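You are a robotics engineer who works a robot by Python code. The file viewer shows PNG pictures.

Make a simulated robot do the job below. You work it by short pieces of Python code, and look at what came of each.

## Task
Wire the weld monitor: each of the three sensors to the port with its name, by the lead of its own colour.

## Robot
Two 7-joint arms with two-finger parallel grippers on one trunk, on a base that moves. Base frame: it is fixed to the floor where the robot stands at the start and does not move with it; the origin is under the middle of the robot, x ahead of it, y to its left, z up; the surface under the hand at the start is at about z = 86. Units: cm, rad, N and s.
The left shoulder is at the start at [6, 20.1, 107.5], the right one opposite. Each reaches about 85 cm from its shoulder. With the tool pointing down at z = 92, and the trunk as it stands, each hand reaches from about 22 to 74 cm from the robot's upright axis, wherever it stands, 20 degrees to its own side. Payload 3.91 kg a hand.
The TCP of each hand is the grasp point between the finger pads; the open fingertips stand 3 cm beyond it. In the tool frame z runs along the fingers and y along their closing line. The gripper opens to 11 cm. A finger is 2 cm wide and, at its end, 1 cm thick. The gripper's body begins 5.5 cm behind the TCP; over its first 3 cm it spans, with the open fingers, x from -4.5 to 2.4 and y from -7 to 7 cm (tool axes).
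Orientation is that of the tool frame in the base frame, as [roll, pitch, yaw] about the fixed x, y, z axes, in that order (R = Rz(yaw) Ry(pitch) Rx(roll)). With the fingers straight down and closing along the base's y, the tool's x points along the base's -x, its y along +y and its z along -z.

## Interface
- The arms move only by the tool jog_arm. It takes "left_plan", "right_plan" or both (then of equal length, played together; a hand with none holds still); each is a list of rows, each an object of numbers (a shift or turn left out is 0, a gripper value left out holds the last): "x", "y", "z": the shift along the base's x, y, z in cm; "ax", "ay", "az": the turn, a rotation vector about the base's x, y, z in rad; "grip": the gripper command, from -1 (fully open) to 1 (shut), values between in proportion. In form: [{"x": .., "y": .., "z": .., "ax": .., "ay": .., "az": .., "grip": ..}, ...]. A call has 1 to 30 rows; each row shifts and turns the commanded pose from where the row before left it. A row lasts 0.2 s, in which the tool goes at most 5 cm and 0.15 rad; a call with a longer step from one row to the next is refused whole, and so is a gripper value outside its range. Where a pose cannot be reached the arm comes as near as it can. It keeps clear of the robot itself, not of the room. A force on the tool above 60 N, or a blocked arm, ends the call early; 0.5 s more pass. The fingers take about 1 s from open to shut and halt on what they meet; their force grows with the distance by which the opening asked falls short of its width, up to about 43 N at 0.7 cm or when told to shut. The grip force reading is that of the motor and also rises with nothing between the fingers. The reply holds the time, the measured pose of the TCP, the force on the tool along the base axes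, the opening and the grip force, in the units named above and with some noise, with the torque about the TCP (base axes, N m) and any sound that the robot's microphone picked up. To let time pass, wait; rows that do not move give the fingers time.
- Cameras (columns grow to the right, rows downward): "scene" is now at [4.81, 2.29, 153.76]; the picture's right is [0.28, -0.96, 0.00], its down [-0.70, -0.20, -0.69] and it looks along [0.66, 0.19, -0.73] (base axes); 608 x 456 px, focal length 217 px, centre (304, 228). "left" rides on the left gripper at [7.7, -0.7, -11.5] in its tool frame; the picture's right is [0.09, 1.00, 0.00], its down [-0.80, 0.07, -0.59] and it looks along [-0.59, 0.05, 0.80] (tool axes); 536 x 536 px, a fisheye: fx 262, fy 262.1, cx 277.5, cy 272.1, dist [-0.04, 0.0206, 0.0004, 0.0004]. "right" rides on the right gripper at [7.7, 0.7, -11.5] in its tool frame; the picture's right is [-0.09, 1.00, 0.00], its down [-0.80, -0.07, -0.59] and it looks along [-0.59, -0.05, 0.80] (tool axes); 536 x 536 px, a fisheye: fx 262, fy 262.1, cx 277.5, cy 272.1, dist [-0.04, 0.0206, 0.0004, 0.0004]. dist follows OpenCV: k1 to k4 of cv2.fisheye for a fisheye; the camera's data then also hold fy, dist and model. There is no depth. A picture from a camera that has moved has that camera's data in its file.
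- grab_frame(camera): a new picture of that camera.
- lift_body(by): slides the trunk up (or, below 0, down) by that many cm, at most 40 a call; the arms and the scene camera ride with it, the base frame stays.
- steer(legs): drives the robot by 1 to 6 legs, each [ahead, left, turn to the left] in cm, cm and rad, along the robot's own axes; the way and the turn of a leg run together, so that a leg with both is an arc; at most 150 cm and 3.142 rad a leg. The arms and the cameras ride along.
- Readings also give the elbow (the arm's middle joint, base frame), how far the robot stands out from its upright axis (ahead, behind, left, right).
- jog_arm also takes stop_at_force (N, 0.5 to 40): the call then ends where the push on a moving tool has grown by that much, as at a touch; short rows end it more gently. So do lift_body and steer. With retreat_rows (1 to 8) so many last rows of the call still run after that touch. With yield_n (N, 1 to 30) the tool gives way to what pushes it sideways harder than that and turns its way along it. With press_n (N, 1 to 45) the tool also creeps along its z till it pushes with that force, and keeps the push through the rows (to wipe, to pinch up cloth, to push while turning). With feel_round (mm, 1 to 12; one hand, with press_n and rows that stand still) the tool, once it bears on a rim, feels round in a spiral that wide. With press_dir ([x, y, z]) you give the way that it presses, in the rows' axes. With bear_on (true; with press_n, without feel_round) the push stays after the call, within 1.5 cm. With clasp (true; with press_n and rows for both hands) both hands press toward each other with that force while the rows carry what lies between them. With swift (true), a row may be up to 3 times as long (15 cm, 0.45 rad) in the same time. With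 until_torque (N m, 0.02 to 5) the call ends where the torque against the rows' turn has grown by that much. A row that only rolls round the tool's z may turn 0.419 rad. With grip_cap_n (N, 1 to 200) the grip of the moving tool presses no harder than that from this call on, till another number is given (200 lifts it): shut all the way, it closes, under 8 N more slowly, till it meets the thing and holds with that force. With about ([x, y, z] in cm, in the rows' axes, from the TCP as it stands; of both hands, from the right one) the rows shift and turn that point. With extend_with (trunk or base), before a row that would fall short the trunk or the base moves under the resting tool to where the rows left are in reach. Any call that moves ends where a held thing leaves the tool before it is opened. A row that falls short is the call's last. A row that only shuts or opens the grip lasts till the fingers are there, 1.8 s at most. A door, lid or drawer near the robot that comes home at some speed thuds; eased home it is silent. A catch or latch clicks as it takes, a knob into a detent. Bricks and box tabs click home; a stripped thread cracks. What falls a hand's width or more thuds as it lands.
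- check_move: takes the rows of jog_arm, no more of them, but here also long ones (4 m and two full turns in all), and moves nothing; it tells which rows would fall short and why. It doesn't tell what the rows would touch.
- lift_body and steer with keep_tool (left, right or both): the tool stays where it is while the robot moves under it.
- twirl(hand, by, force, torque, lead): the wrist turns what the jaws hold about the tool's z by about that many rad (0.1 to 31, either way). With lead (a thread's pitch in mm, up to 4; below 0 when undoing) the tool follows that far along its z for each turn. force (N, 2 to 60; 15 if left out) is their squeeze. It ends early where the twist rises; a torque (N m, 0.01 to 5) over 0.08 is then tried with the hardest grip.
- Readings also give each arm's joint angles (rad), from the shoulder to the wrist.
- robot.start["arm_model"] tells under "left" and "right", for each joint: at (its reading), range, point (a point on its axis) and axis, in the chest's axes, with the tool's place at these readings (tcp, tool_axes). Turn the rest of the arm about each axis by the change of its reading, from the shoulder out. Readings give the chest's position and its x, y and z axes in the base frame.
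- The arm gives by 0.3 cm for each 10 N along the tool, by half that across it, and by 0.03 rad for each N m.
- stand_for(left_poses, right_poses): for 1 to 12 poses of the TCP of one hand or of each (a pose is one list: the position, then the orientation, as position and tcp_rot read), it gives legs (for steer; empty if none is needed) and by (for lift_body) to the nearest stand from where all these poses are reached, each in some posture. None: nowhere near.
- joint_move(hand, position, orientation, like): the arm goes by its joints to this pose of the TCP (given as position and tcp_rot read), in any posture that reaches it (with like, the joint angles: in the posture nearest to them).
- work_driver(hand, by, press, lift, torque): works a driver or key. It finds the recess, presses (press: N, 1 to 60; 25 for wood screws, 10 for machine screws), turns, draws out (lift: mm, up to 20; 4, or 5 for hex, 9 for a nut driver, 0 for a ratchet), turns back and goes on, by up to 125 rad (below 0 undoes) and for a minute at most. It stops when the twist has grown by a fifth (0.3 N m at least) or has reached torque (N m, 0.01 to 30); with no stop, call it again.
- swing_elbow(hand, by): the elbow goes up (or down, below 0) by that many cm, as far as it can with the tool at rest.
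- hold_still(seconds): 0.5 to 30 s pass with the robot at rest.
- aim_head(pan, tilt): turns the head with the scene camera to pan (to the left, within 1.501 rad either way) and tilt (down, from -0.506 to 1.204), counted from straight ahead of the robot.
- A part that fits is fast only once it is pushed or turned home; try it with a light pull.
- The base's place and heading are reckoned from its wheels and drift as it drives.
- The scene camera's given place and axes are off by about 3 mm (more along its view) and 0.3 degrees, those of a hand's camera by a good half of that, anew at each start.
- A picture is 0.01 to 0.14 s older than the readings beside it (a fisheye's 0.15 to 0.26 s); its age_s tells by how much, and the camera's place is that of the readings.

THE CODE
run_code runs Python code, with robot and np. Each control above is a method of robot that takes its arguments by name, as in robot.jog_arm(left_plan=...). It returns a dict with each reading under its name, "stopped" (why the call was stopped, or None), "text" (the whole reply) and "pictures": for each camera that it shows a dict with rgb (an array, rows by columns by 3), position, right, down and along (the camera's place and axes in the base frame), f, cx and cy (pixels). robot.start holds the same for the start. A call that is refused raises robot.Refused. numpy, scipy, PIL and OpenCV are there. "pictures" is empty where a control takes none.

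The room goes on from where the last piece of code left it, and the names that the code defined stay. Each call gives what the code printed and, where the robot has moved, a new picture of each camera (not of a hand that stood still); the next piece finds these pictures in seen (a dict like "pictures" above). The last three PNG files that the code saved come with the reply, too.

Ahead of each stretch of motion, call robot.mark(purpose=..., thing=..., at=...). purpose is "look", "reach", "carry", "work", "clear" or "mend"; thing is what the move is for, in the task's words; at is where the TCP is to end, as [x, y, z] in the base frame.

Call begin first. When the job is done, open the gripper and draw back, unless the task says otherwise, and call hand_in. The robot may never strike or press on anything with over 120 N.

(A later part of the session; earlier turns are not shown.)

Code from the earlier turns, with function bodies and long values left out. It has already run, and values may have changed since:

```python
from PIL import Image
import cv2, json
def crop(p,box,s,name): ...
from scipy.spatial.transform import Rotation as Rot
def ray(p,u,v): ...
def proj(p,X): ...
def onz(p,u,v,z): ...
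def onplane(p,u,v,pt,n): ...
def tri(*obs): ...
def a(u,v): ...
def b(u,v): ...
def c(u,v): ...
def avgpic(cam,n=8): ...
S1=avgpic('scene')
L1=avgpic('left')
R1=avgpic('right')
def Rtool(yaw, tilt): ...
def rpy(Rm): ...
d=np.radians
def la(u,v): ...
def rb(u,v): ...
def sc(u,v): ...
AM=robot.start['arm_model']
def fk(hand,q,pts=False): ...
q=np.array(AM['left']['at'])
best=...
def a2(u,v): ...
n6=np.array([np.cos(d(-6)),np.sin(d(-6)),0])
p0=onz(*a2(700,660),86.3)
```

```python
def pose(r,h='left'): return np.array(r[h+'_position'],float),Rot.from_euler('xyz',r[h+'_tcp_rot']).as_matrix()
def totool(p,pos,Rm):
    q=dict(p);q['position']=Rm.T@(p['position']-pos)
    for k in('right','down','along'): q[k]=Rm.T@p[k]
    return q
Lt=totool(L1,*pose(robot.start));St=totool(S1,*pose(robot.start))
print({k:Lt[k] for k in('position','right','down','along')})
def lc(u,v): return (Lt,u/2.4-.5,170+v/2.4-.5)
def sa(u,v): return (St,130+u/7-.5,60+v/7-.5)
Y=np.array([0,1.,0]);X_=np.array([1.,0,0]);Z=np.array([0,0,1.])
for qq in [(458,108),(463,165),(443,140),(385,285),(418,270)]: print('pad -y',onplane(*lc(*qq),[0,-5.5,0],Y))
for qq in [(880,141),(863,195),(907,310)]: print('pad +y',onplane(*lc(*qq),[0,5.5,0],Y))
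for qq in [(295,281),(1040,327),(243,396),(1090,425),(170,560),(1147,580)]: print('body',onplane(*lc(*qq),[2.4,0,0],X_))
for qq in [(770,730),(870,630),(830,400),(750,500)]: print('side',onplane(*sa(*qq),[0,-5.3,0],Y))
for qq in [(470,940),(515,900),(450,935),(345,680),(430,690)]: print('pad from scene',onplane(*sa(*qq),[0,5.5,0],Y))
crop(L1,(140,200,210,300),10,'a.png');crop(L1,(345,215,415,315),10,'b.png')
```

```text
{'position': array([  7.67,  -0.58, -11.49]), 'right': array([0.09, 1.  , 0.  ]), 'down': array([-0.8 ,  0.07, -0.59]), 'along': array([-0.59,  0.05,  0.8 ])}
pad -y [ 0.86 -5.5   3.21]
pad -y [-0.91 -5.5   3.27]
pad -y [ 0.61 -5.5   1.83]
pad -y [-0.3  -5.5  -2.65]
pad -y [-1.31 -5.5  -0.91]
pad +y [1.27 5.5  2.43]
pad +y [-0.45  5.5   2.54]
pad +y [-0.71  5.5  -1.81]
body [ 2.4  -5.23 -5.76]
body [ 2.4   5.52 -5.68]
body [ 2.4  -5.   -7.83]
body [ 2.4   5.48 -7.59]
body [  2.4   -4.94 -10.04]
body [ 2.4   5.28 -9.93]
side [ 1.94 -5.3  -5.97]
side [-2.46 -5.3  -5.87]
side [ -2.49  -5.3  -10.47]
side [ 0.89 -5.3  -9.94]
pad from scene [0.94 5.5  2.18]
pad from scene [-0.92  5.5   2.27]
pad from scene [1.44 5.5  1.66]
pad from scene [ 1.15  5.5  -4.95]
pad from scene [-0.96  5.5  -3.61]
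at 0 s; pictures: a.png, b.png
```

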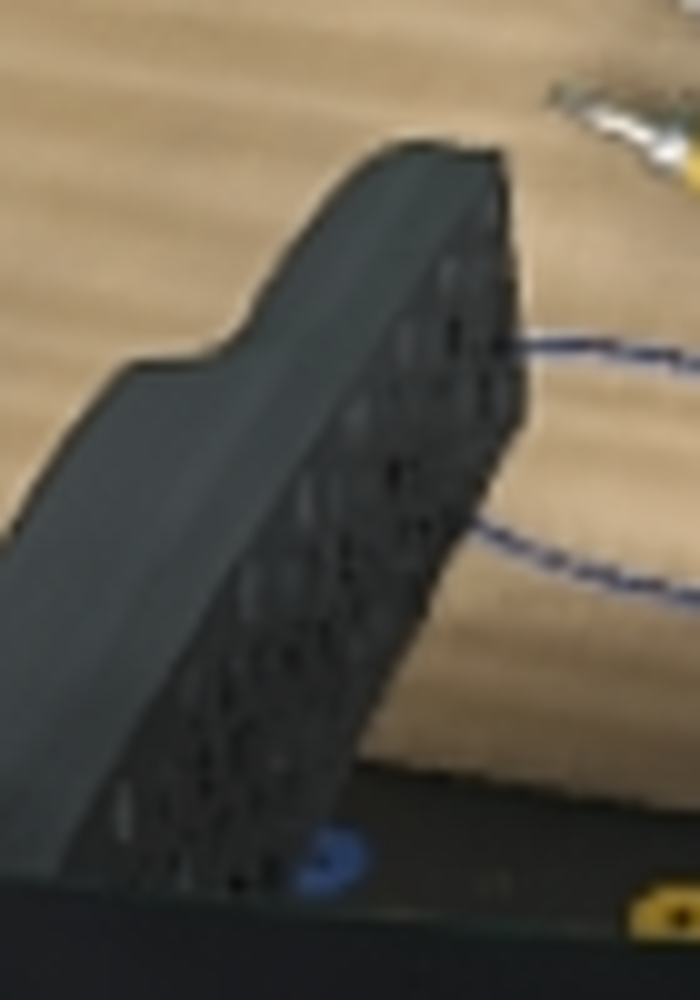

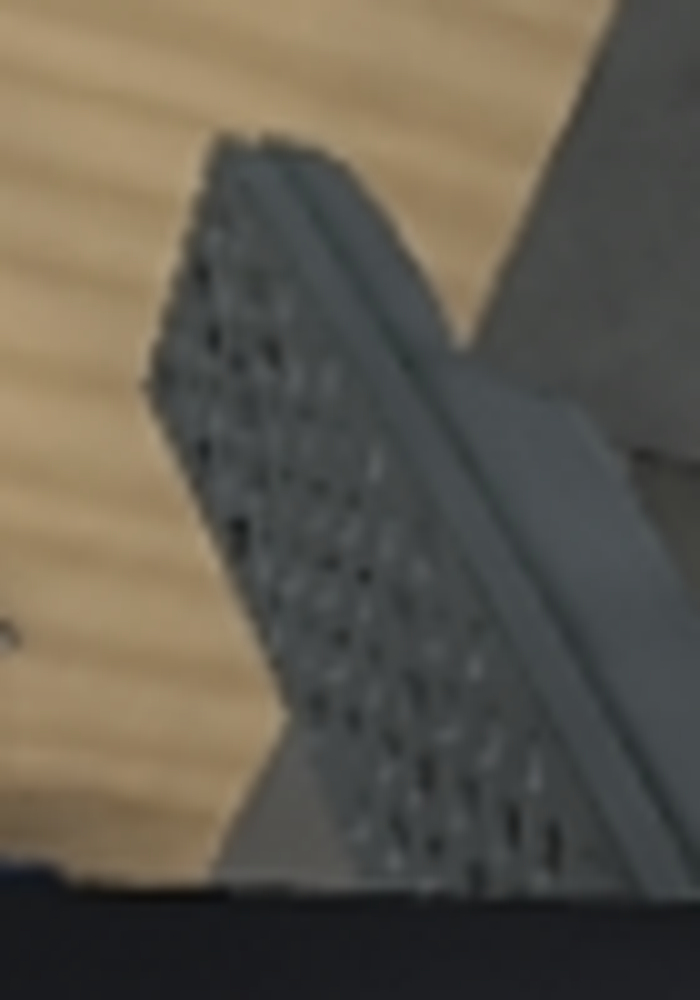

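```python
crop(S1,(150,320,450,456),4,'a.png')
for z in (84,88,91,94,97):
    print(z,'scene',[onz(S1,u,v,z)[:2] for u,v in [(280,355),(320,364),(360,381),(390,398)]],'R',[onz(*rb(u,v),z)[:2] for u,v in [(900,195),(780,217),(640,229),(500,233),(400,228)]])
crop(R1,(140,20,420,120),4.5,'b.png')
crop(L1,(60,20,320,120),4.5,'c.png')
```

```text
84 scene [array([18.34, 13.34]), array([19.37,  1.89]), array([18.54, -9.2 ]), array([ 17.07, -16.91])] R [array([14.13, 19.15]), array([16.58,  9.53]), array([17.23, -0.97]), array([ 16.18, -11.34]), array([ 14.07, -18.99])]
88 scene [array([17.56, 12.7 ]), array([18.53,  1.91]), array([17.75, -8.54]), array([ 16.37, -15.81])] R [array([14.74, 17.71]), array([17.03,  8.75]), array([17.64, -1.02]), array([ 16.65, -10.68]), array([ 14.69, -17.8 ])]
91 scene [array([16.98, 12.23]), array([17.91,  1.93]), array([17.16, -8.05]), array([ 15.84, -14.99])] R [array([15.21, 16.64]), array([17.37,  8.17]), array([17.94, -1.06]), array([ 17.01, -10.18]), array([ 15.16, -16.9 ])]
94 scene [array([16.4 , 11.75]), array([17.28,  1.95]), array([16.57, -7.56]), array([ 15.31, -14.16])] R [array([15.67, 15.56]), array([17.71,  7.6 ]), array([18.25, -1.1 ]), array([17.37, -9.68]), array([ 15.63, -16.01])]
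97 scene [array([15.82, 11.28]), array([16.65,  1.96]), array([15.98, -7.06]), array([ 14.78, -13.33])] R [array([16.14, 14.48]), array([18.05,  7.02]), array([18.55, -1.13]), array([17.73, -9.18]), array([ 16.09, -15.12])]
at 0 s; pictures: a.png, b.png, c.png
```

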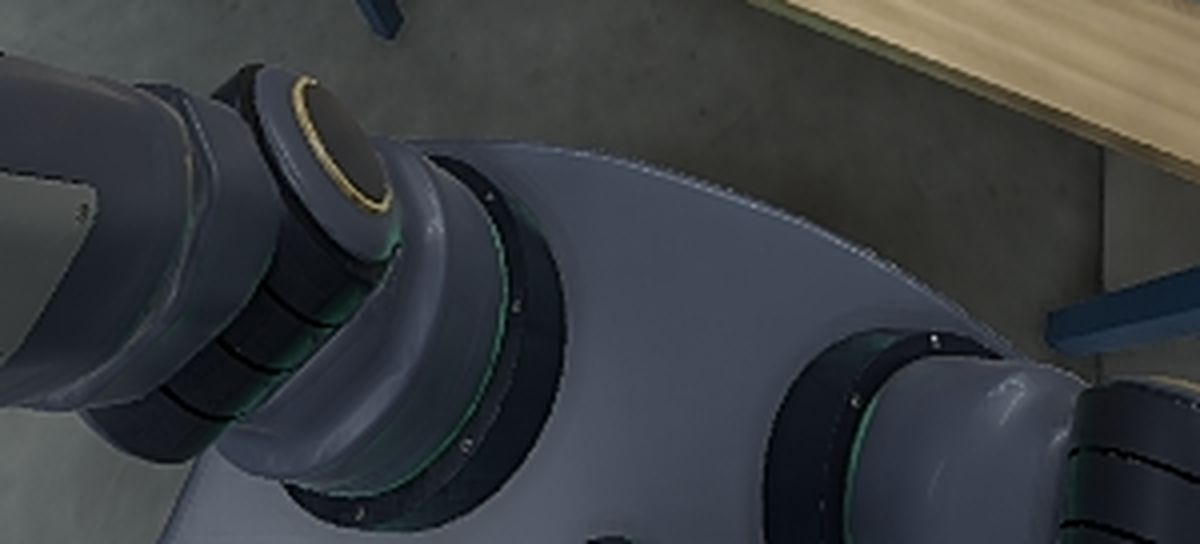

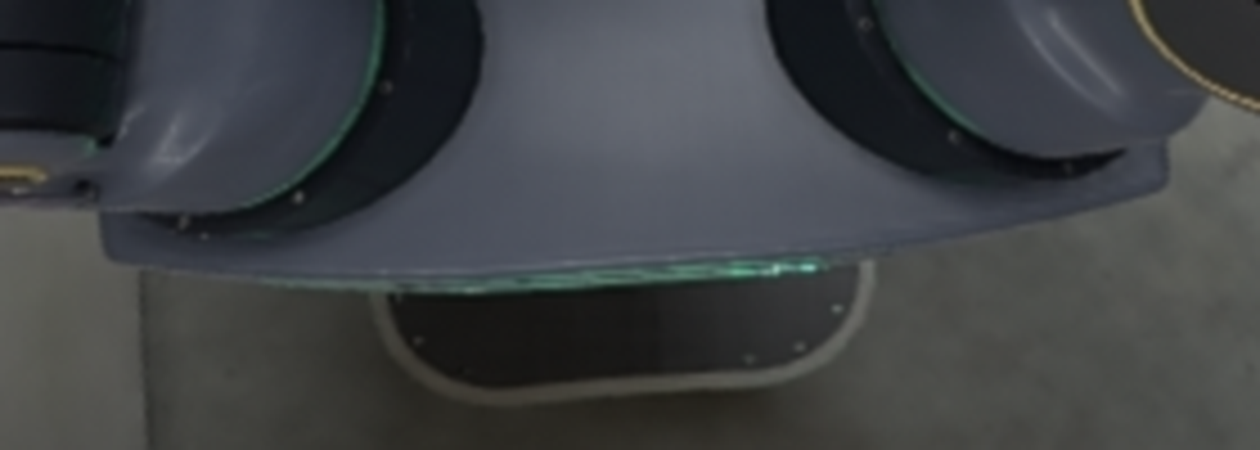

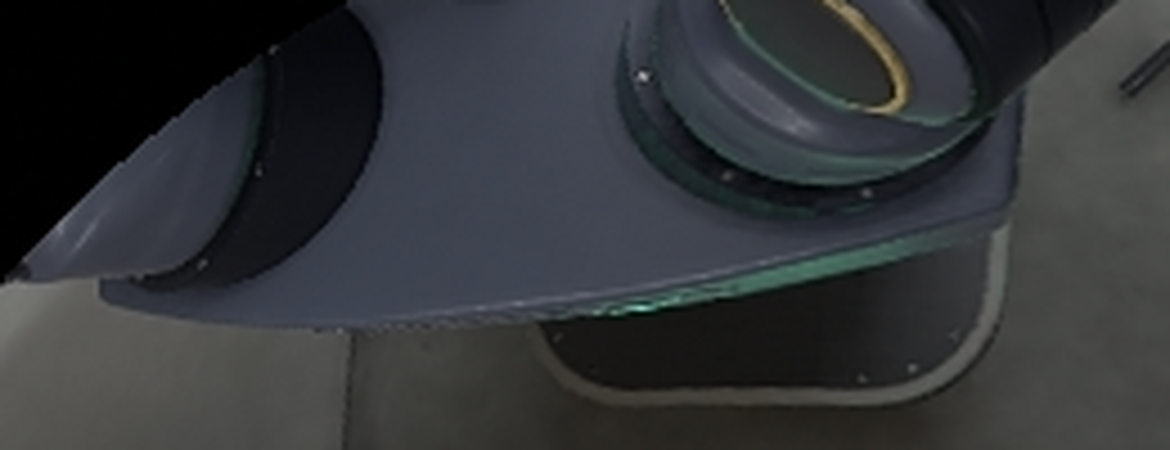

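```python
from scipy.spatial.transform import Slerp
from scipy.optimize import least_squares
last=robot.start
TILT=d(28)
def g_of(w): return float(np.clip(1-2*w/11,-1,1))
def Rt(yaw,tilt=TILT,roll=0):
    return Rot.from_euler('z',yaw).as_matrix()@Rot.from_euler('x',roll).as_matrix()@Rtool(0,tilt)
def mkrows(p0,R0,wps,w0=None,w1=None,vmax=4.0,amax=0.13,nmin=1,ease=True):
    # smooth path through waypoints [(pos,R),...]
    from scipy.interpolate import PchipInterpolator
    P=np.array([p0]+[w[0] for w in wps],float);Rs=Rot.from_matrix([R0]+[w[1] for w in wps])
    seg=[max(np.linalg.norm(P[i+1]-P[i])/vmax,(Rs[i+1]*Rs[i].inv()).magnitude()/amax,1e-3) for i in range(len(wps))]
    t=np.r_[0,np.cumsum(seg)];f=PchipInterpolator(t,P);sl=Slerp(t,Rs)
    n=max(int(np.ceil(t[-1])),nmin)
    while True:
        s=np.linspace(0,1,n+1)
        if ease and n>3: s=0.6*s+0.4*(3*s**2-2*s**3)
        tt=np.clip(s*t[-1],0,t[-1]);pp=f(tt);rr=sl(tt)
        dp=np.diff(pp,axis=0);dr=np.array([(rr[i+1]*rr[i].inv()).as_rotvec() for i in range(n)])
        if np.linalg.norm(dp,axis=1).max()<=min(4.9,vmax*1.2) and np.linalg.norm(dr,axis=1).max()<=0.147: break
        n+=1
    rows=[]
    for i in range(n):
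        r=dict(zip(('x','y','z','ax','ay','az'),map(float,np.r_[dp[i],dr[i]])))
        if w1 is not None: r['grip']=g_of(w1 if w0 is None else w0+(w1-w0)*min(1,(i+1)/(0.7*n)))
        rows.append(r)
    return rows
def plan(wps,hand='left',**k): return mkrows(*pose(last,hand),wps,**k)
def show(r,h='left'):
    print('t',r['clock'],'stop:',r['stopped'],'pos',r[h+'_position'],'F',r[h+'_contact_force'],'T',r[h+'_torque'],'w',r[h+'_grip_width'],'gf',r[h+'_gripper_force'],'q',r[h+'_joint angles'],'elb',r[h+'_elbow'])
    keys=tuple(k+':' for k in r.keys())
    ex=[l for l in r['text'].split('\n') if not l.startswith(keys)]
    if ex: print('  ',ex)
    for k in r:
        if 'sound' in k or 'heard' in k: print('  ',k,r[k])
def jog(rows,hand='left',**k):
    global last
    last=robot.jog_arm(**{hand+'_plan':rows},**k);show(last,hand);return last
V={}
def snap(name,cam='left',n=4):
    global last
    import time; time.sleep(0.3)
    rs=[robot.grab_frame(camera=cam) for i in range(n)]
    ps=[r['pictures'][cam] for r in rs];p=dict(ps[-1])
    p['rgb']=np.mean([q['rgb'] for q in ps],0).round().astype(np.uint8)
    for k in('position','right','down','along'): p[k]=np.mean([q[k] for q in ps],0)
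    h=cam if cam!='scene' else 'left'
    if h+'_position' in rs[0]:
        p['tcp']=np.mean([r[h+'_position'] for r in rs],0);p['R']=Rot.from_euler('xyz',[r[h+'_tcp_rot'] for r in rs]).mean().as_matrix()
    else: p['tcp'],p['R']=pose(last,h)
    V[name]=p;return p
r=robot.grab_frame(camera='left');print(r.keys())
def tcp_for(G,Rm): return np.array(G)-Rm@np.array([0.2,0,2.6])
def chk(p,Rm,hand='left'):
    p0,R0=pose(last,hand);dv=np.r_[np.array(p)-p0,Rot.from_matrix(Rm@R0.T).as_rotvec()]
    print(robot.check_move(**{hand+'_plan':[dict(zip(('x','y','z','ax','ay','az'),map(float,dv)))]})['text'])
for G,yw in [((63.8,41.3,87),80),((67.7,40.5,87),72),((72.5,47.8,91),-6),((66.5,-2.6,91),-6),((45,11,87),-112),((48.7,9.6,87),-112)]:
    Rm=Rt(d(yw));chk(tcp_for(G,Rm),Rm)
```

```text
dict_keys(['stopped', 'text', 'taken', 'pictures'])
every row is in reach
every row is in reach
every row is in reach
every row is in reach
every row is in reach
every row is in reach
at 0 s; pictures: scene
```

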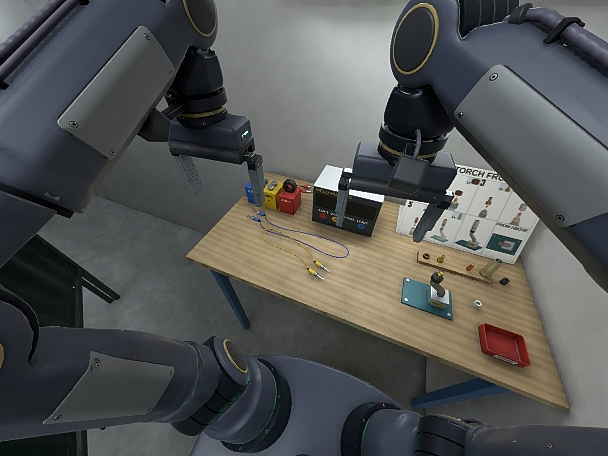

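```python
V['start']=dict(L1,tcp=pose(robot.start)[0],R=pose(robot.start)[1])
Rm=Rt(d(80));G=np.array([63.8,41.3,87.0]);T=tcp_for(G,Rm)
robot.mark(purpose='reach',thing='blue lead, near plug',at=[float(v) for v in T])
jog(plan([(T+np.array([-1.2,-5,17]),Rm)],w0=11,w1=3.2))
p=snap('b1_hi');crop(p,(0,0,536,536),2.2,'a.png')
```

```text
t 3.8 stop: None pos [62.33, 35.23, 106.43] F [0.2, -0.4, 0.1] T [-0.01, -0.04, 0.0] w 3.19 gf 0.1 q [0.323, 0.883, 0.768, 0.979, -1.393, 1.635, 1.702] elb [30.73, 35.06, 125.01]
at 4 s; pictures: scene, left, a.png
```

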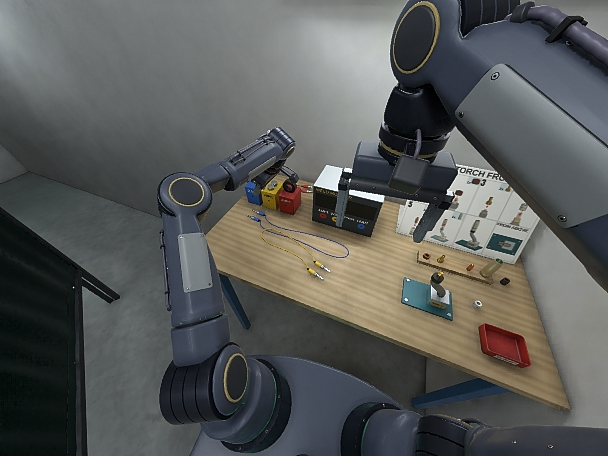

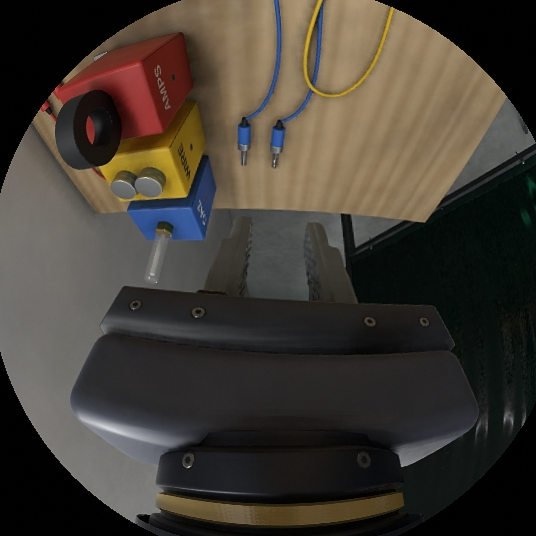

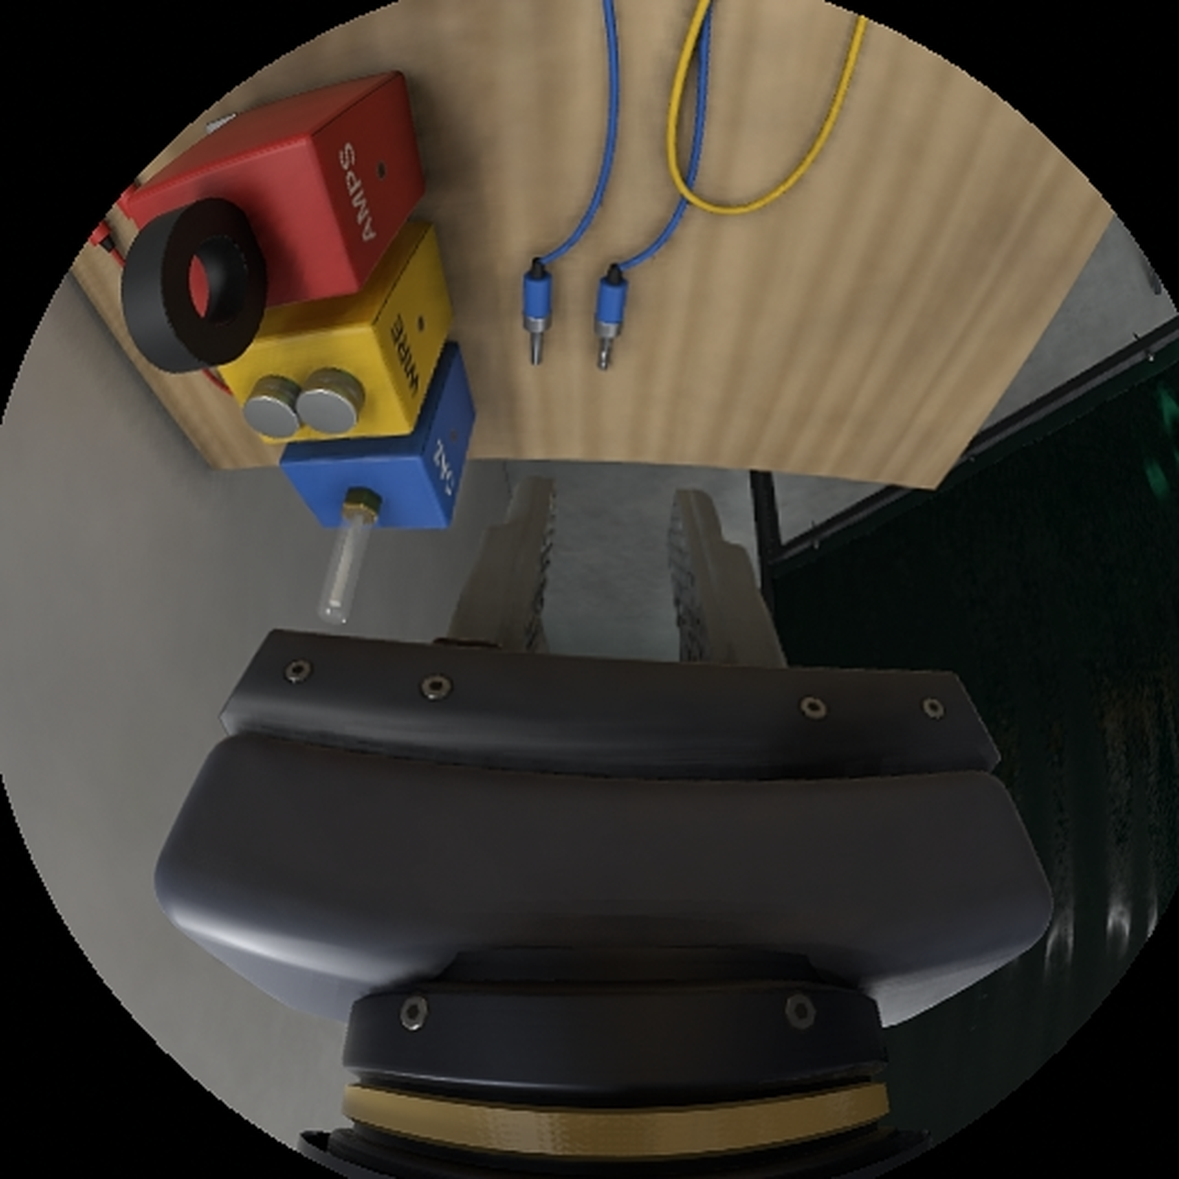

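```python
def ortho(p,c,ex,ey,w,h,s,name=None,grid=True):
    # picture of the plane through c; ex to the right, ey downward; s px per cm
    ex=np.array(ex,float);ey=np.array(ey,float)
    uu,vv=np.meshgrid((np.arange(int(w*s))-w*s/2)/s,(np.arange(int(h*s))-h*s/2)/s)
    X=np.array(c,float)+uu[...,None]*ex+vv[...,None]*ey
    q=proj(p,X).astype(np.float32);im=cv2.remap(p['rgb'],q[...,0],q[...,1],cv2.INTER_CUBIC)
    if grid:
        for i in range(-int(w/2),int(w/2)+1):
            for j in range(-int(h/2),int(h/2)+1):
                cv2.circle(im,(int(round(w*s/2+i*s)),int(round(h*s/2+j*s))),3 if i==j==0 else 1,(0,255,0),-1)
    if name: Image.fromarray(im).save(name)
    return im
def hv(a_): return np.array([np.cos(a_),np.sin(a_),0.])
ortho(V['b1_hi'],[73.2,39,91],hv(d(-96)),[0,0,-1],28,14,42,'a.png')
ortho(V['b1_hi'],[66,42,87],hv(d(-10)),hv(d(-100)),12,12,90,'b.png')
S2=avgpic('scene');V['scene2']=S2
ortho(S2,[69,5.5,94],hv(d(-96)),[0,0,-1],28,20,40,'c.png',grid=False)
```

```text
at 4 s; pictures: a.png, b.png, c.png
```

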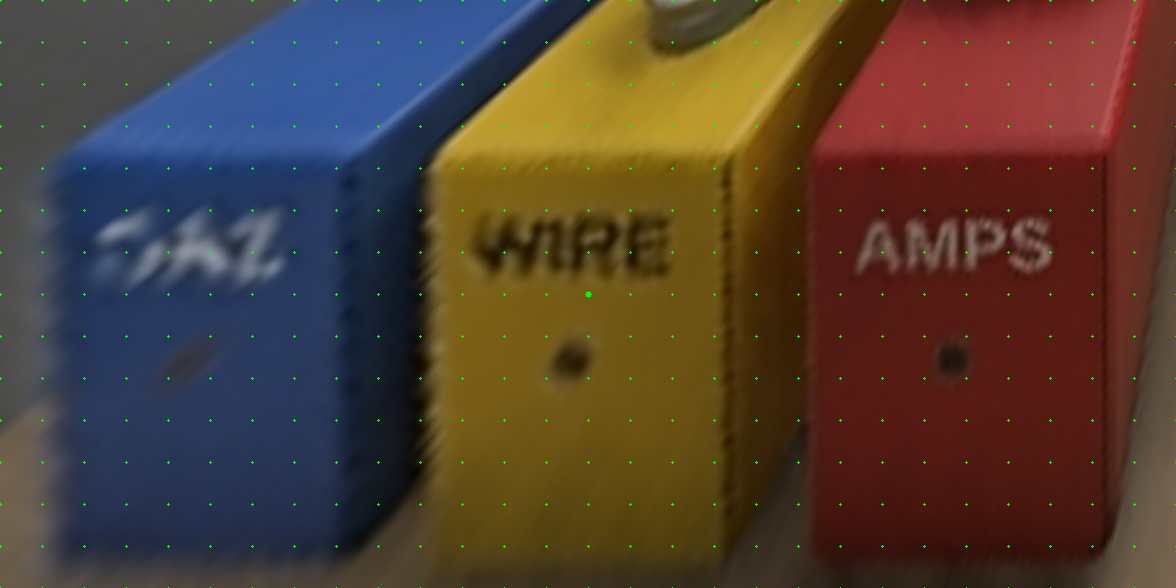

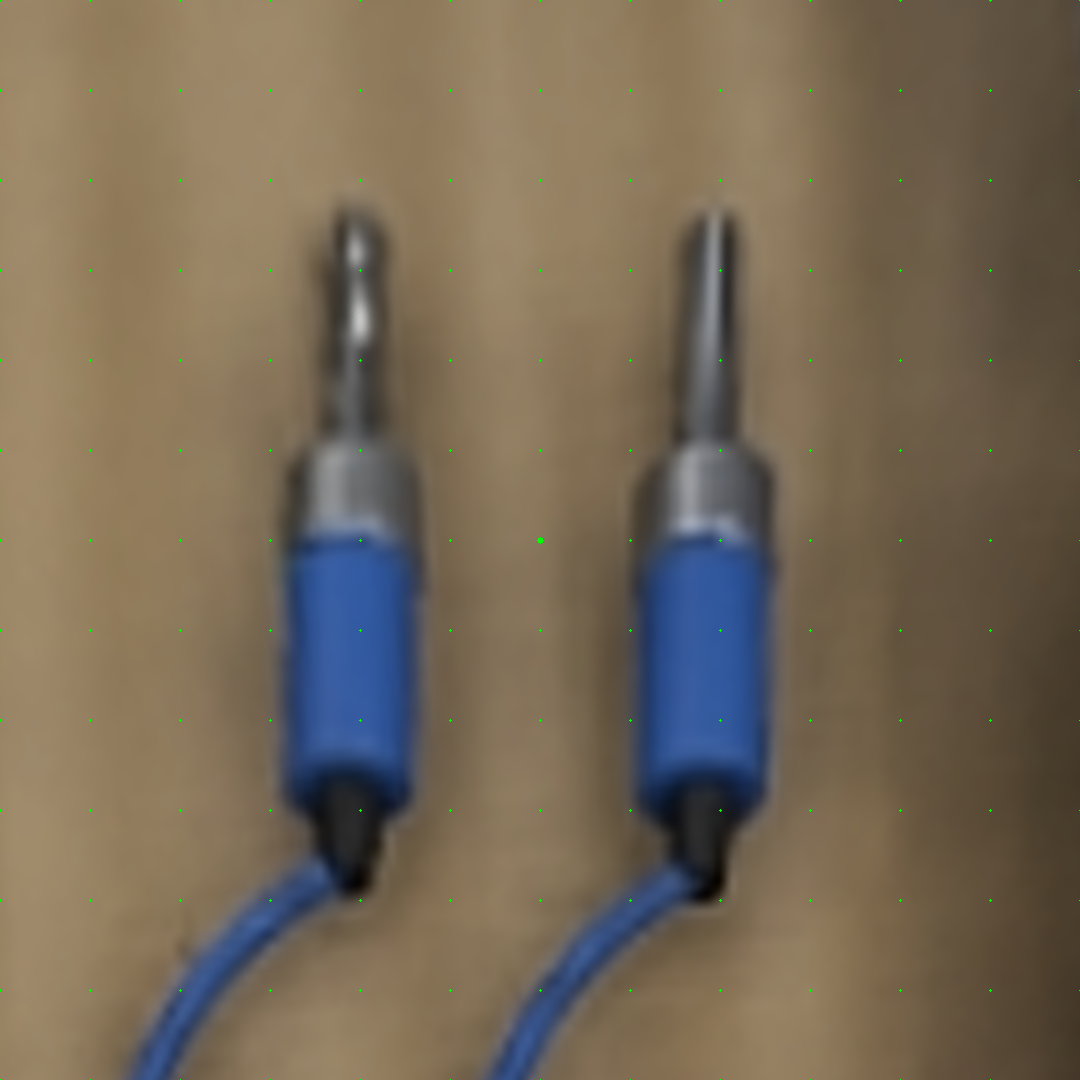

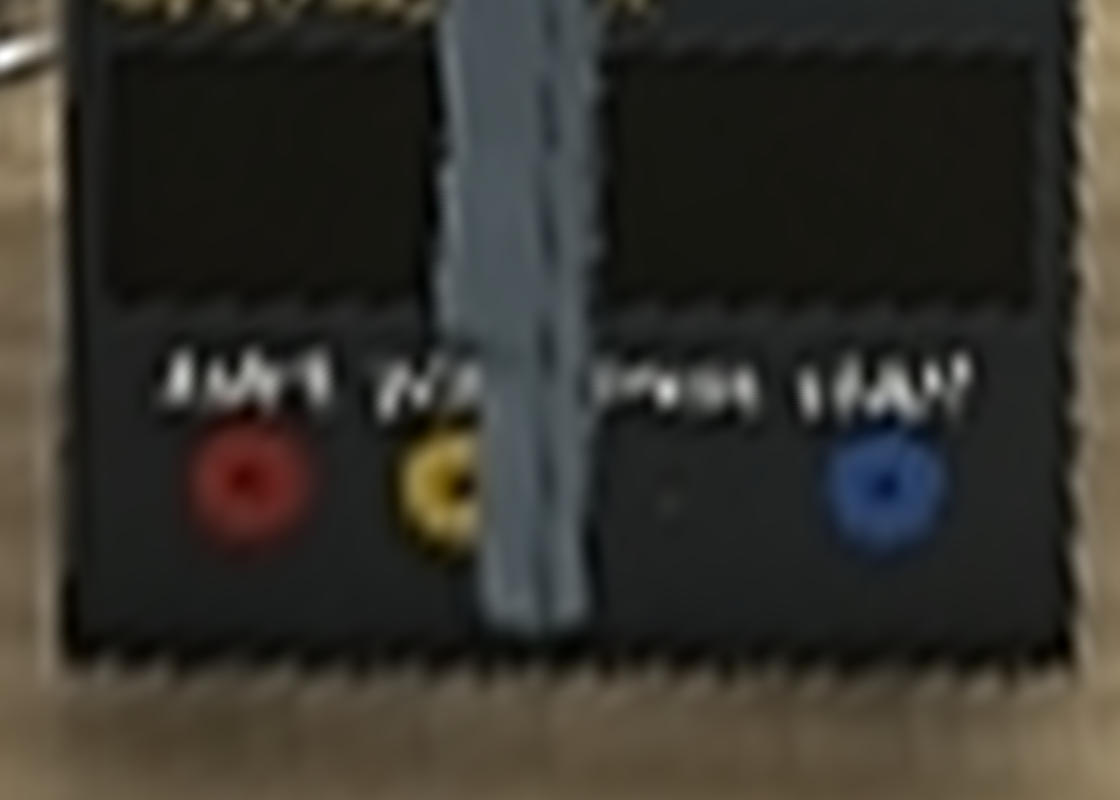

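```python
Rm=Rt(d(79.5));G=np.array([63.7,40.95,87.0]);T=tcp_for(G,Rm)
jog(plan([(T+np.array([-0.15,-0.9,4]),Rm)]))
p=snap('b1_lo');print(p['tcp'])
crop(p,(130,60,430,310),4,'a.png')
ortho(p,[66,42,87],hv(d(-10)),hv(d(-100)),12,12,90,'b.png')
```

```text
t 5.0 stop: None pos [63.23, 39.19, 93.33] F [-0.2, 0.5, 0.5] T [0.01, -0.02, -0.02] w 3.19 gf 0.1 q [0.464, 1.045, 0.728, 1.056, -1.494, 1.407, 1.773] elb [32.14, 38.22, 118.99]
[63.23 39.19 93.33]
at 5 s; pictures: scene, left, a.png, b.png
```

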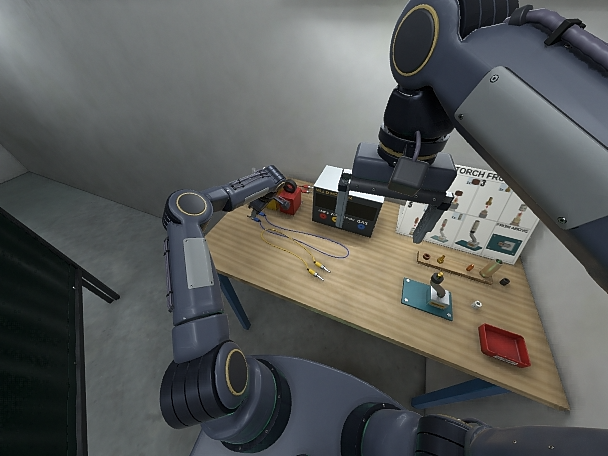

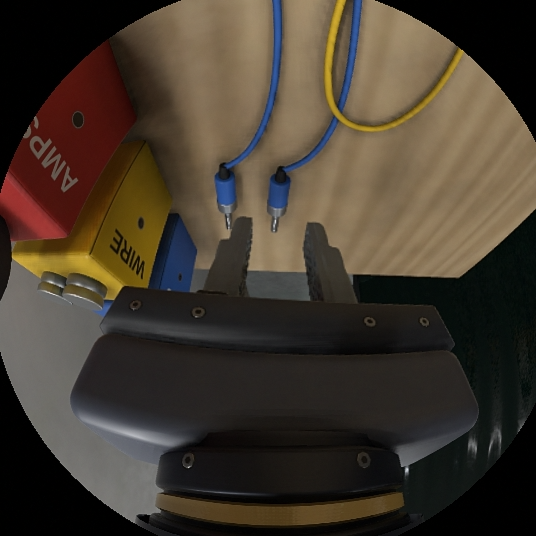

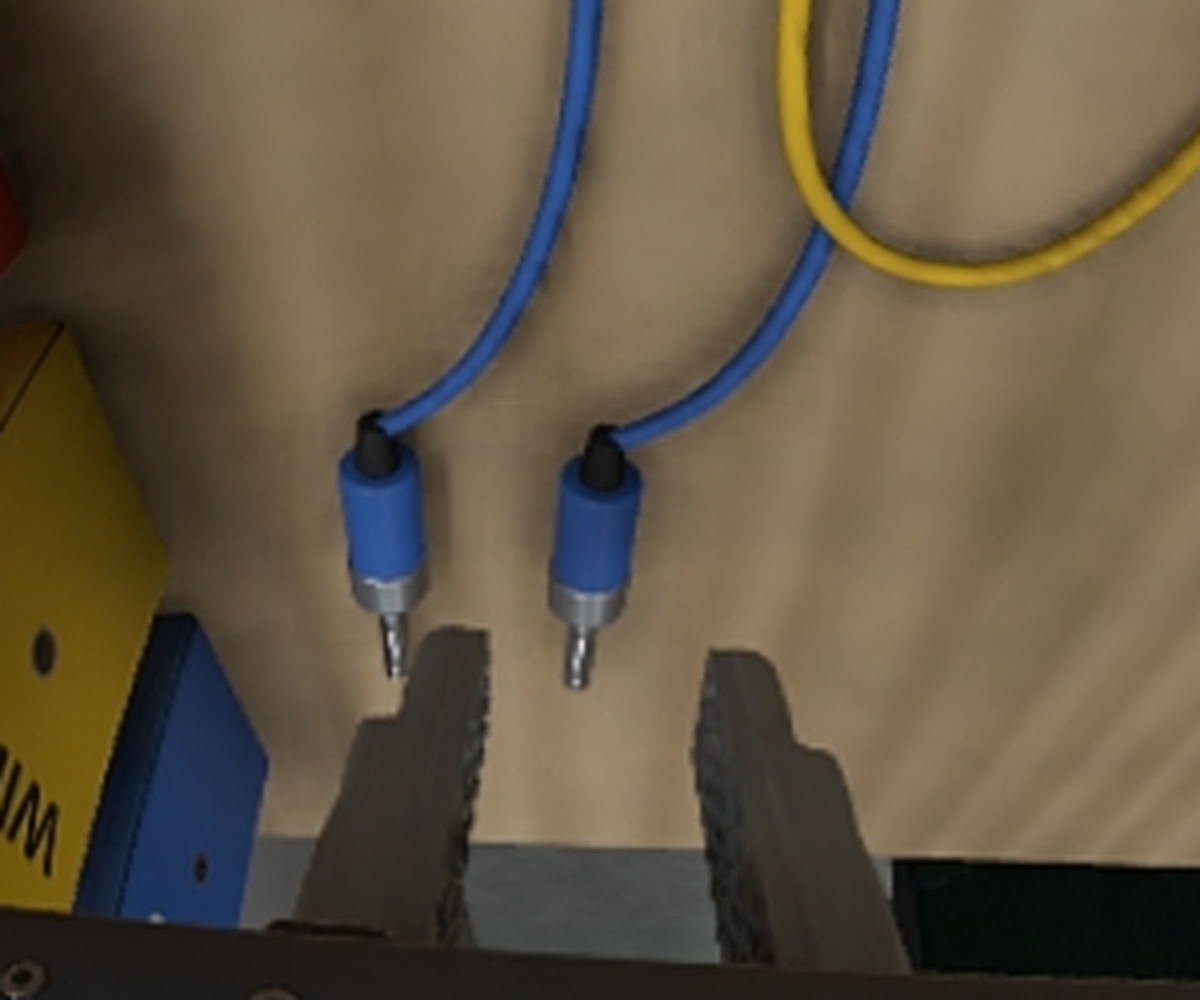

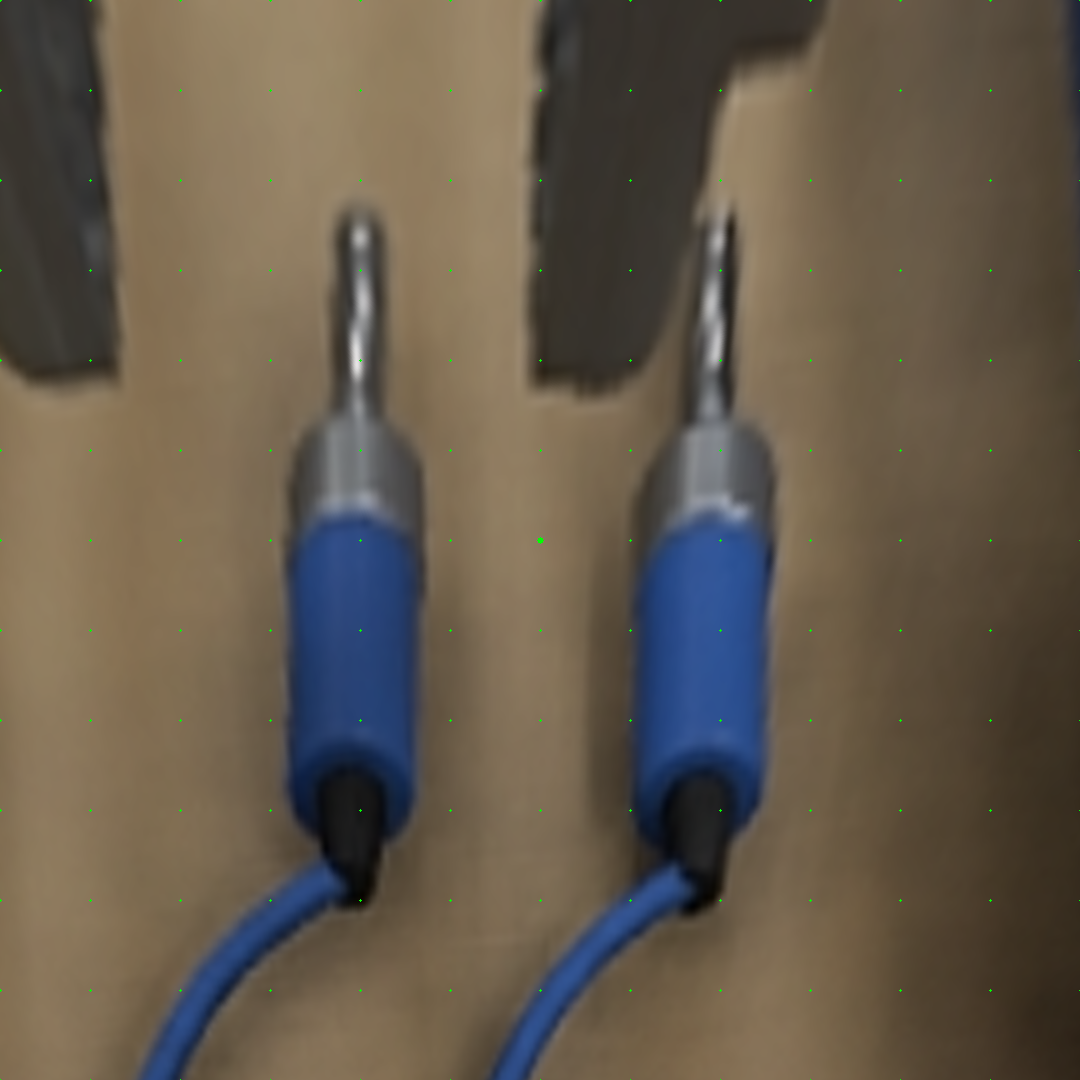

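```python
for k in('start','b1_hi','b1_lo'):
    t=totool(V[k],V[k]['tcp'],V[k]['R']);print(k,np.round(t['position'],3),np.round(t['along'],4).tolist(),np.round(t['right'],4).tolist())
print([robot.grab_frame(camera='left')['pictures']['left']['position'] for i in range(3)])
def zoom(p,u,v,r=12,s=16):
    M=np.array([[s,0,-(u-r)*s],[0,s,-(v-r)*s]],float)
    im=cv2.warpAffine(p['rgb'],M,(2*r*s,2*r*s),flags=cv2.INTER_CUBIC)
    c_=r*s;cv2.line(im,(c_-8,c_),(c_+8,c_),(0,255,0),1);cv2.line(im,(c_,c_-8),(c_,c_+8),(0,255,0),1)
    return im
def sheet(items,name,cols=4,r=10,s=15):
    ims=[zoom(V[k] if isinstance(k,str) else k,u,v,r,s) for k,u,v in items]
    while len(ims)%cols: ims.append(np.zeros_like(ims[0]))
    Image.fromarray(np.vstack([np.hstack(ims[i:i+cols]) for i in range(0,len(ims),cols)])).save(name)
items=[('b1_hi',173,77),('b1_hi',191,147),('b1_hi',206,198),('b1_hi',274.5,167),
('b1_lo',78,119),('b1_lo',140.5,222.5),('b1_lo',180,276.5),('b1_lo',273.7,232),
('b1_lo',251.3,217.3),('b1_lo',307,222),('start',189.5,214.7),('start',366.3,228),
('start',192.2,241.5),('start',359,253),('b1_lo',303,247),('start',346.5,278)]
sheet(items,'a.png')
```

```text
start [  7.67  -0.58 -11.49] [-0.5918, 0.0537, 0.8044] [0.0907, 0.9959, 0.0003]
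b1_hi [  7.62  -0.59 -11.34] [-0.5917, 0.05, 0.8045] [0.0873, 0.9961, 0.0023]
b1_lo [  7.59  -0.72 -11.62] [-0.594, 0.0511, 0.803] [0.0858, 0.9963, -0.0]
[array([ 61.7 ,  27.15, 100.1 ]), array([ 61.7 ,  27.15, 100.1 ]), array([ 61.7 ,  27.15, 100.1 ])]
at 5 s; pictures: a.png
```

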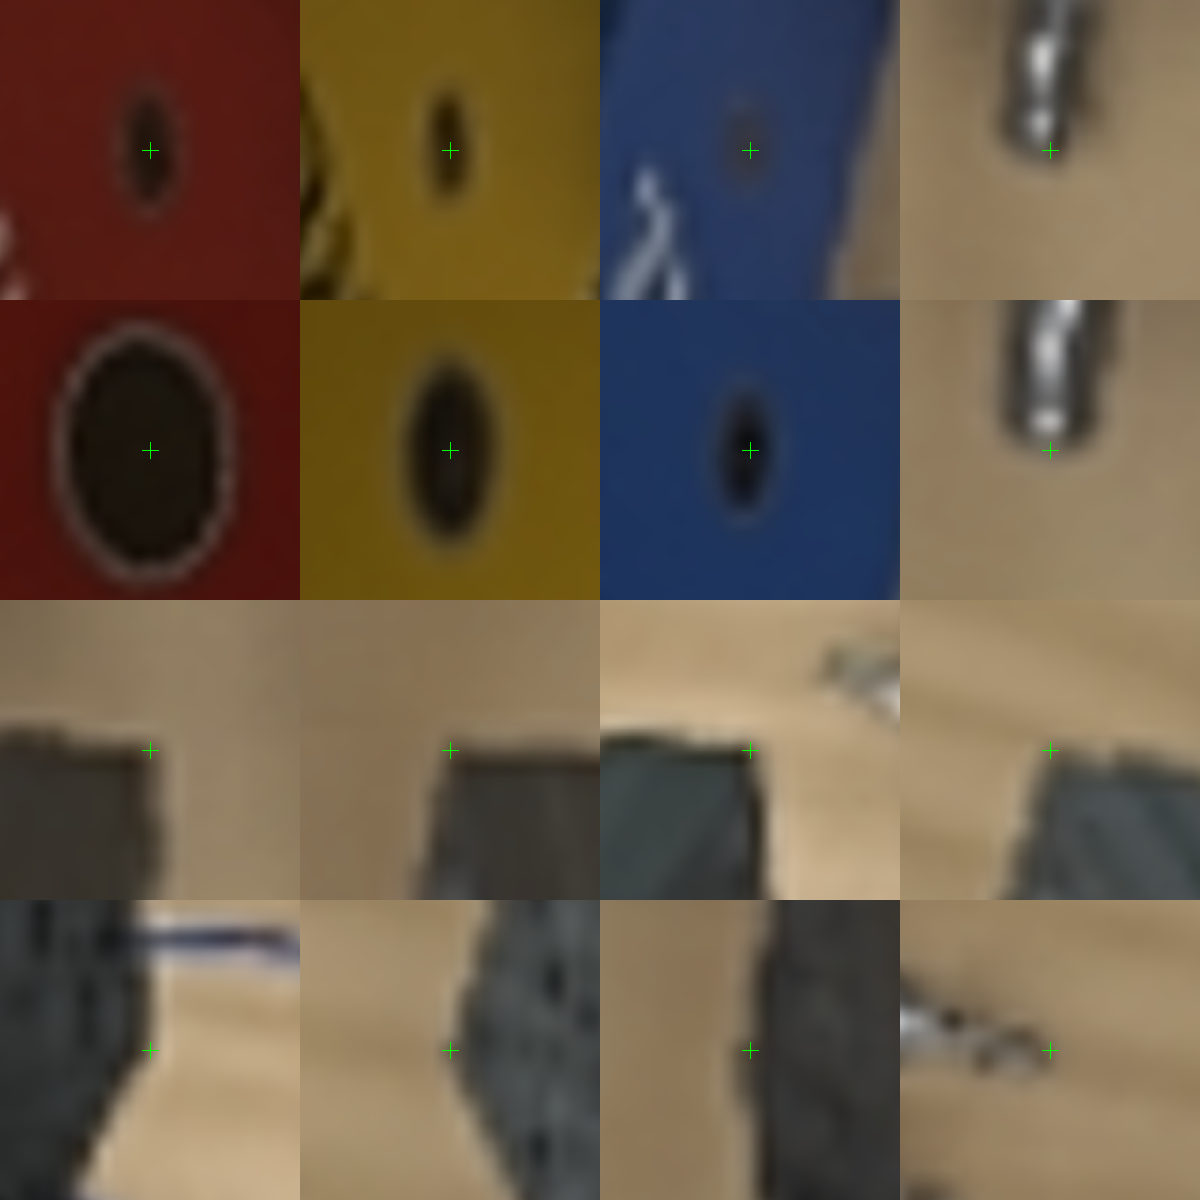

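```python
np.set_printoptions(precision=3,suppress=True,linewidth=150)
s5,c5=np.sin(d(5)),np.cos(d(5));sa_,ca_=0.5942,0.8043
CT=np.array([7.7*c5,-7.7*s5,-11.5]);_r=np.array([s5,c5,0]);_a=np.array([-sa_*c5,sa_*s5,ca_]);_a/=np.linalg.norm(_a)
CR=np.stack([_r,np.cross(_a,_r),_a],1)
def toolpose(p):
    Rc=Rot.from_matrix(np.stack([p['right'],p['down'],p['along']],1)).as_matrix();Rm=Rc@CR.T
    return p['position']-Rm@CT,Rm
CAL=np.zeros(6)
def cam(p,c=None,tool=False):
    if isinstance(p,str): p=V[p]
    c=CAL if c is None else c
    t,Rm=(np.zeros(3),np.eye(3)) if tool else toolpose(p)
    Rc=Rm@Rot.from_rotvec(c[3:]).as_matrix()@CR
    q=dict(p);q['position']=t+Rm@(CT+c[:3]);q['right'],q['down'],q['along']=Rc.T
    return q
OBS=[('b1_hi','hR',172.9,77.1),('b1_hi','hY',190.9,146.8),('b1_hi','hB',205.9,198.0),
('b1_lo','hR',77.6,119.3),('b1_lo','hY',140.5,222.6),('b1_lo','hB',179.7,276.7),
('b1_hi','b1tip',274.2,167.4),('b1_lo','b1tip',273.6,232),('start','b1tip',346.3,278.1)]
FOBS=[('b1_lo',1,-1.6,251.4,217.1),('b1_lo',1,1.6,306.9,222.2),('start',1,-5.5,189.7,214.4),('start',1,5.5,366.0,227.9),('start',-1,-5.5,192.2,241.0),('start',-1,5.5,359,252.8)]
PT={}
def ba():
    global CAL,PAD
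    names=sorted({o[1] for o in OBS});names=[n for n in names if sum(o[1]==n for o in OBS)>1]
    X0=[tri(*[(cam(o[0]),o[2],o[3]) for o in OBS if o[1]==n])[0] for n in names]
    def res(x):
        c=x[:6];r=[c[:3]/0.15,c[3:]/0.003,[(x[6]-0.95)/0.1,(x[7]-2.95)/0.1,x[8]/0.03]]
        cs={k:cam(k,c) for k in {o[0] for o in OBS}}
        for k,n,u,v in OBS:
            if n in names: i=names.index(n);r.append((proj(cs[k],x[9+3*i:12+3*i])-[u,v])/0.4)
        for k,sx,y,u,v in FOBS: r.append((proj(cam(k,c,True),[sx*x[6],y+np.sign(y)*x[8],x[7]])-[u,v])/0.5)
        return np.concatenate(r)
    s=least_squares(res,np.r_[CAL,0.95,2.95,0,np.ravel(X0)]);CAL=s.x[:6];PAD=s.x[6:9]
    sd=np.sqrt(np.diag(np.linalg.inv(s.jac.T@s.jac)))
    print('CAL',CAL[:3],CAL[3:]*1000,'sd',sd[:3],'pad',PAD,'cost',2*s.cost,'n',len(s.fun)-len(s.x),'max',np.abs(s.fun).max())
    for i,n in enumerate(names): PT[n]=s.x[9+3*i:12+3*i];print(n,PT[n],sd[9+3*i:12+3*i])
    return s
s=ba();print(s.fun)
print(toolpose(V['b1_lo'])[0])
```

```text
CAL [-0.032 -0.01   0.034] [ 0.094 -3.678  0.628] sd [0.045 0.035 0.092] pad [0.949 2.894 0.057] cost 15.404468621449444 n 18 max 1.8941368196473076
b1tip [64.638 46.015 87.074] [0.039 0.149 0.138]
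hB [73.474 47.133 90.841] [0.104 0.184 0.127]
hR [71.684 30.102 90.785] [0.088 0.074 0.113]
hY [72.555 38.567 90.831] [0.096 0.122 0.119]
[-0.213 -0.065  0.229  0.031 -1.226  0.209 -0.006 -0.56   1.894  0.04   0.143 -0.107 -0.091 -0.669 -0.293 -0.036 -0.069  0.074  0.047  0.496  0.167
 -1.25  -0.271  1.083 -0.155  0.527  1.15   0.831  0.348 -0.974 -1.222  0.23   0.105 -0.094  0.724 -0.301 -0.493 -0.131  0.596]
[63.292 39.213 93.505]
at 5 s; pictures: none, as the robot has not moved
```

```python
def cur():
    p=robot.grab_frame(camera='left')['pictures']['left'];return toolpose(p)
def plan(wps,**k): return mkrows(*cur(),wps,**k)
yw=d(79.4);Rm=Rt(yw);G=PT['b1tip']-5.2*hv(yw);G[2]=87.12;T=tcp_for(G,Rm);print(G,T)
robot.mark(purpose='reach',thing='blue lead, near plug',at=[float(v) for v in T])
jog(plan([(T,Rm)],vmax=0.9),stop_at_force=3)
print(cur()[0])
p=snap('b1_at');crop(p,(180,140,380,310),6,'a.png')
```

```text
[63.682 40.904 87.12 ] [63.49  39.878 89.51 ]
t 7.1 stop: None pos [63.44, 39.74, 89.33] F [0.1, 0.2, -0.4] T [0.04, 0.03, 0.05] w 3.19 gf 0.0 q [0.471, 1.108, 0.681, 1.038, -1.518, 1.344, 1.796] elb [33.08, 38.25, 117.2]
[63.467 39.87  89.244]
at 7 s; pictures: scene, left, a.png
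```

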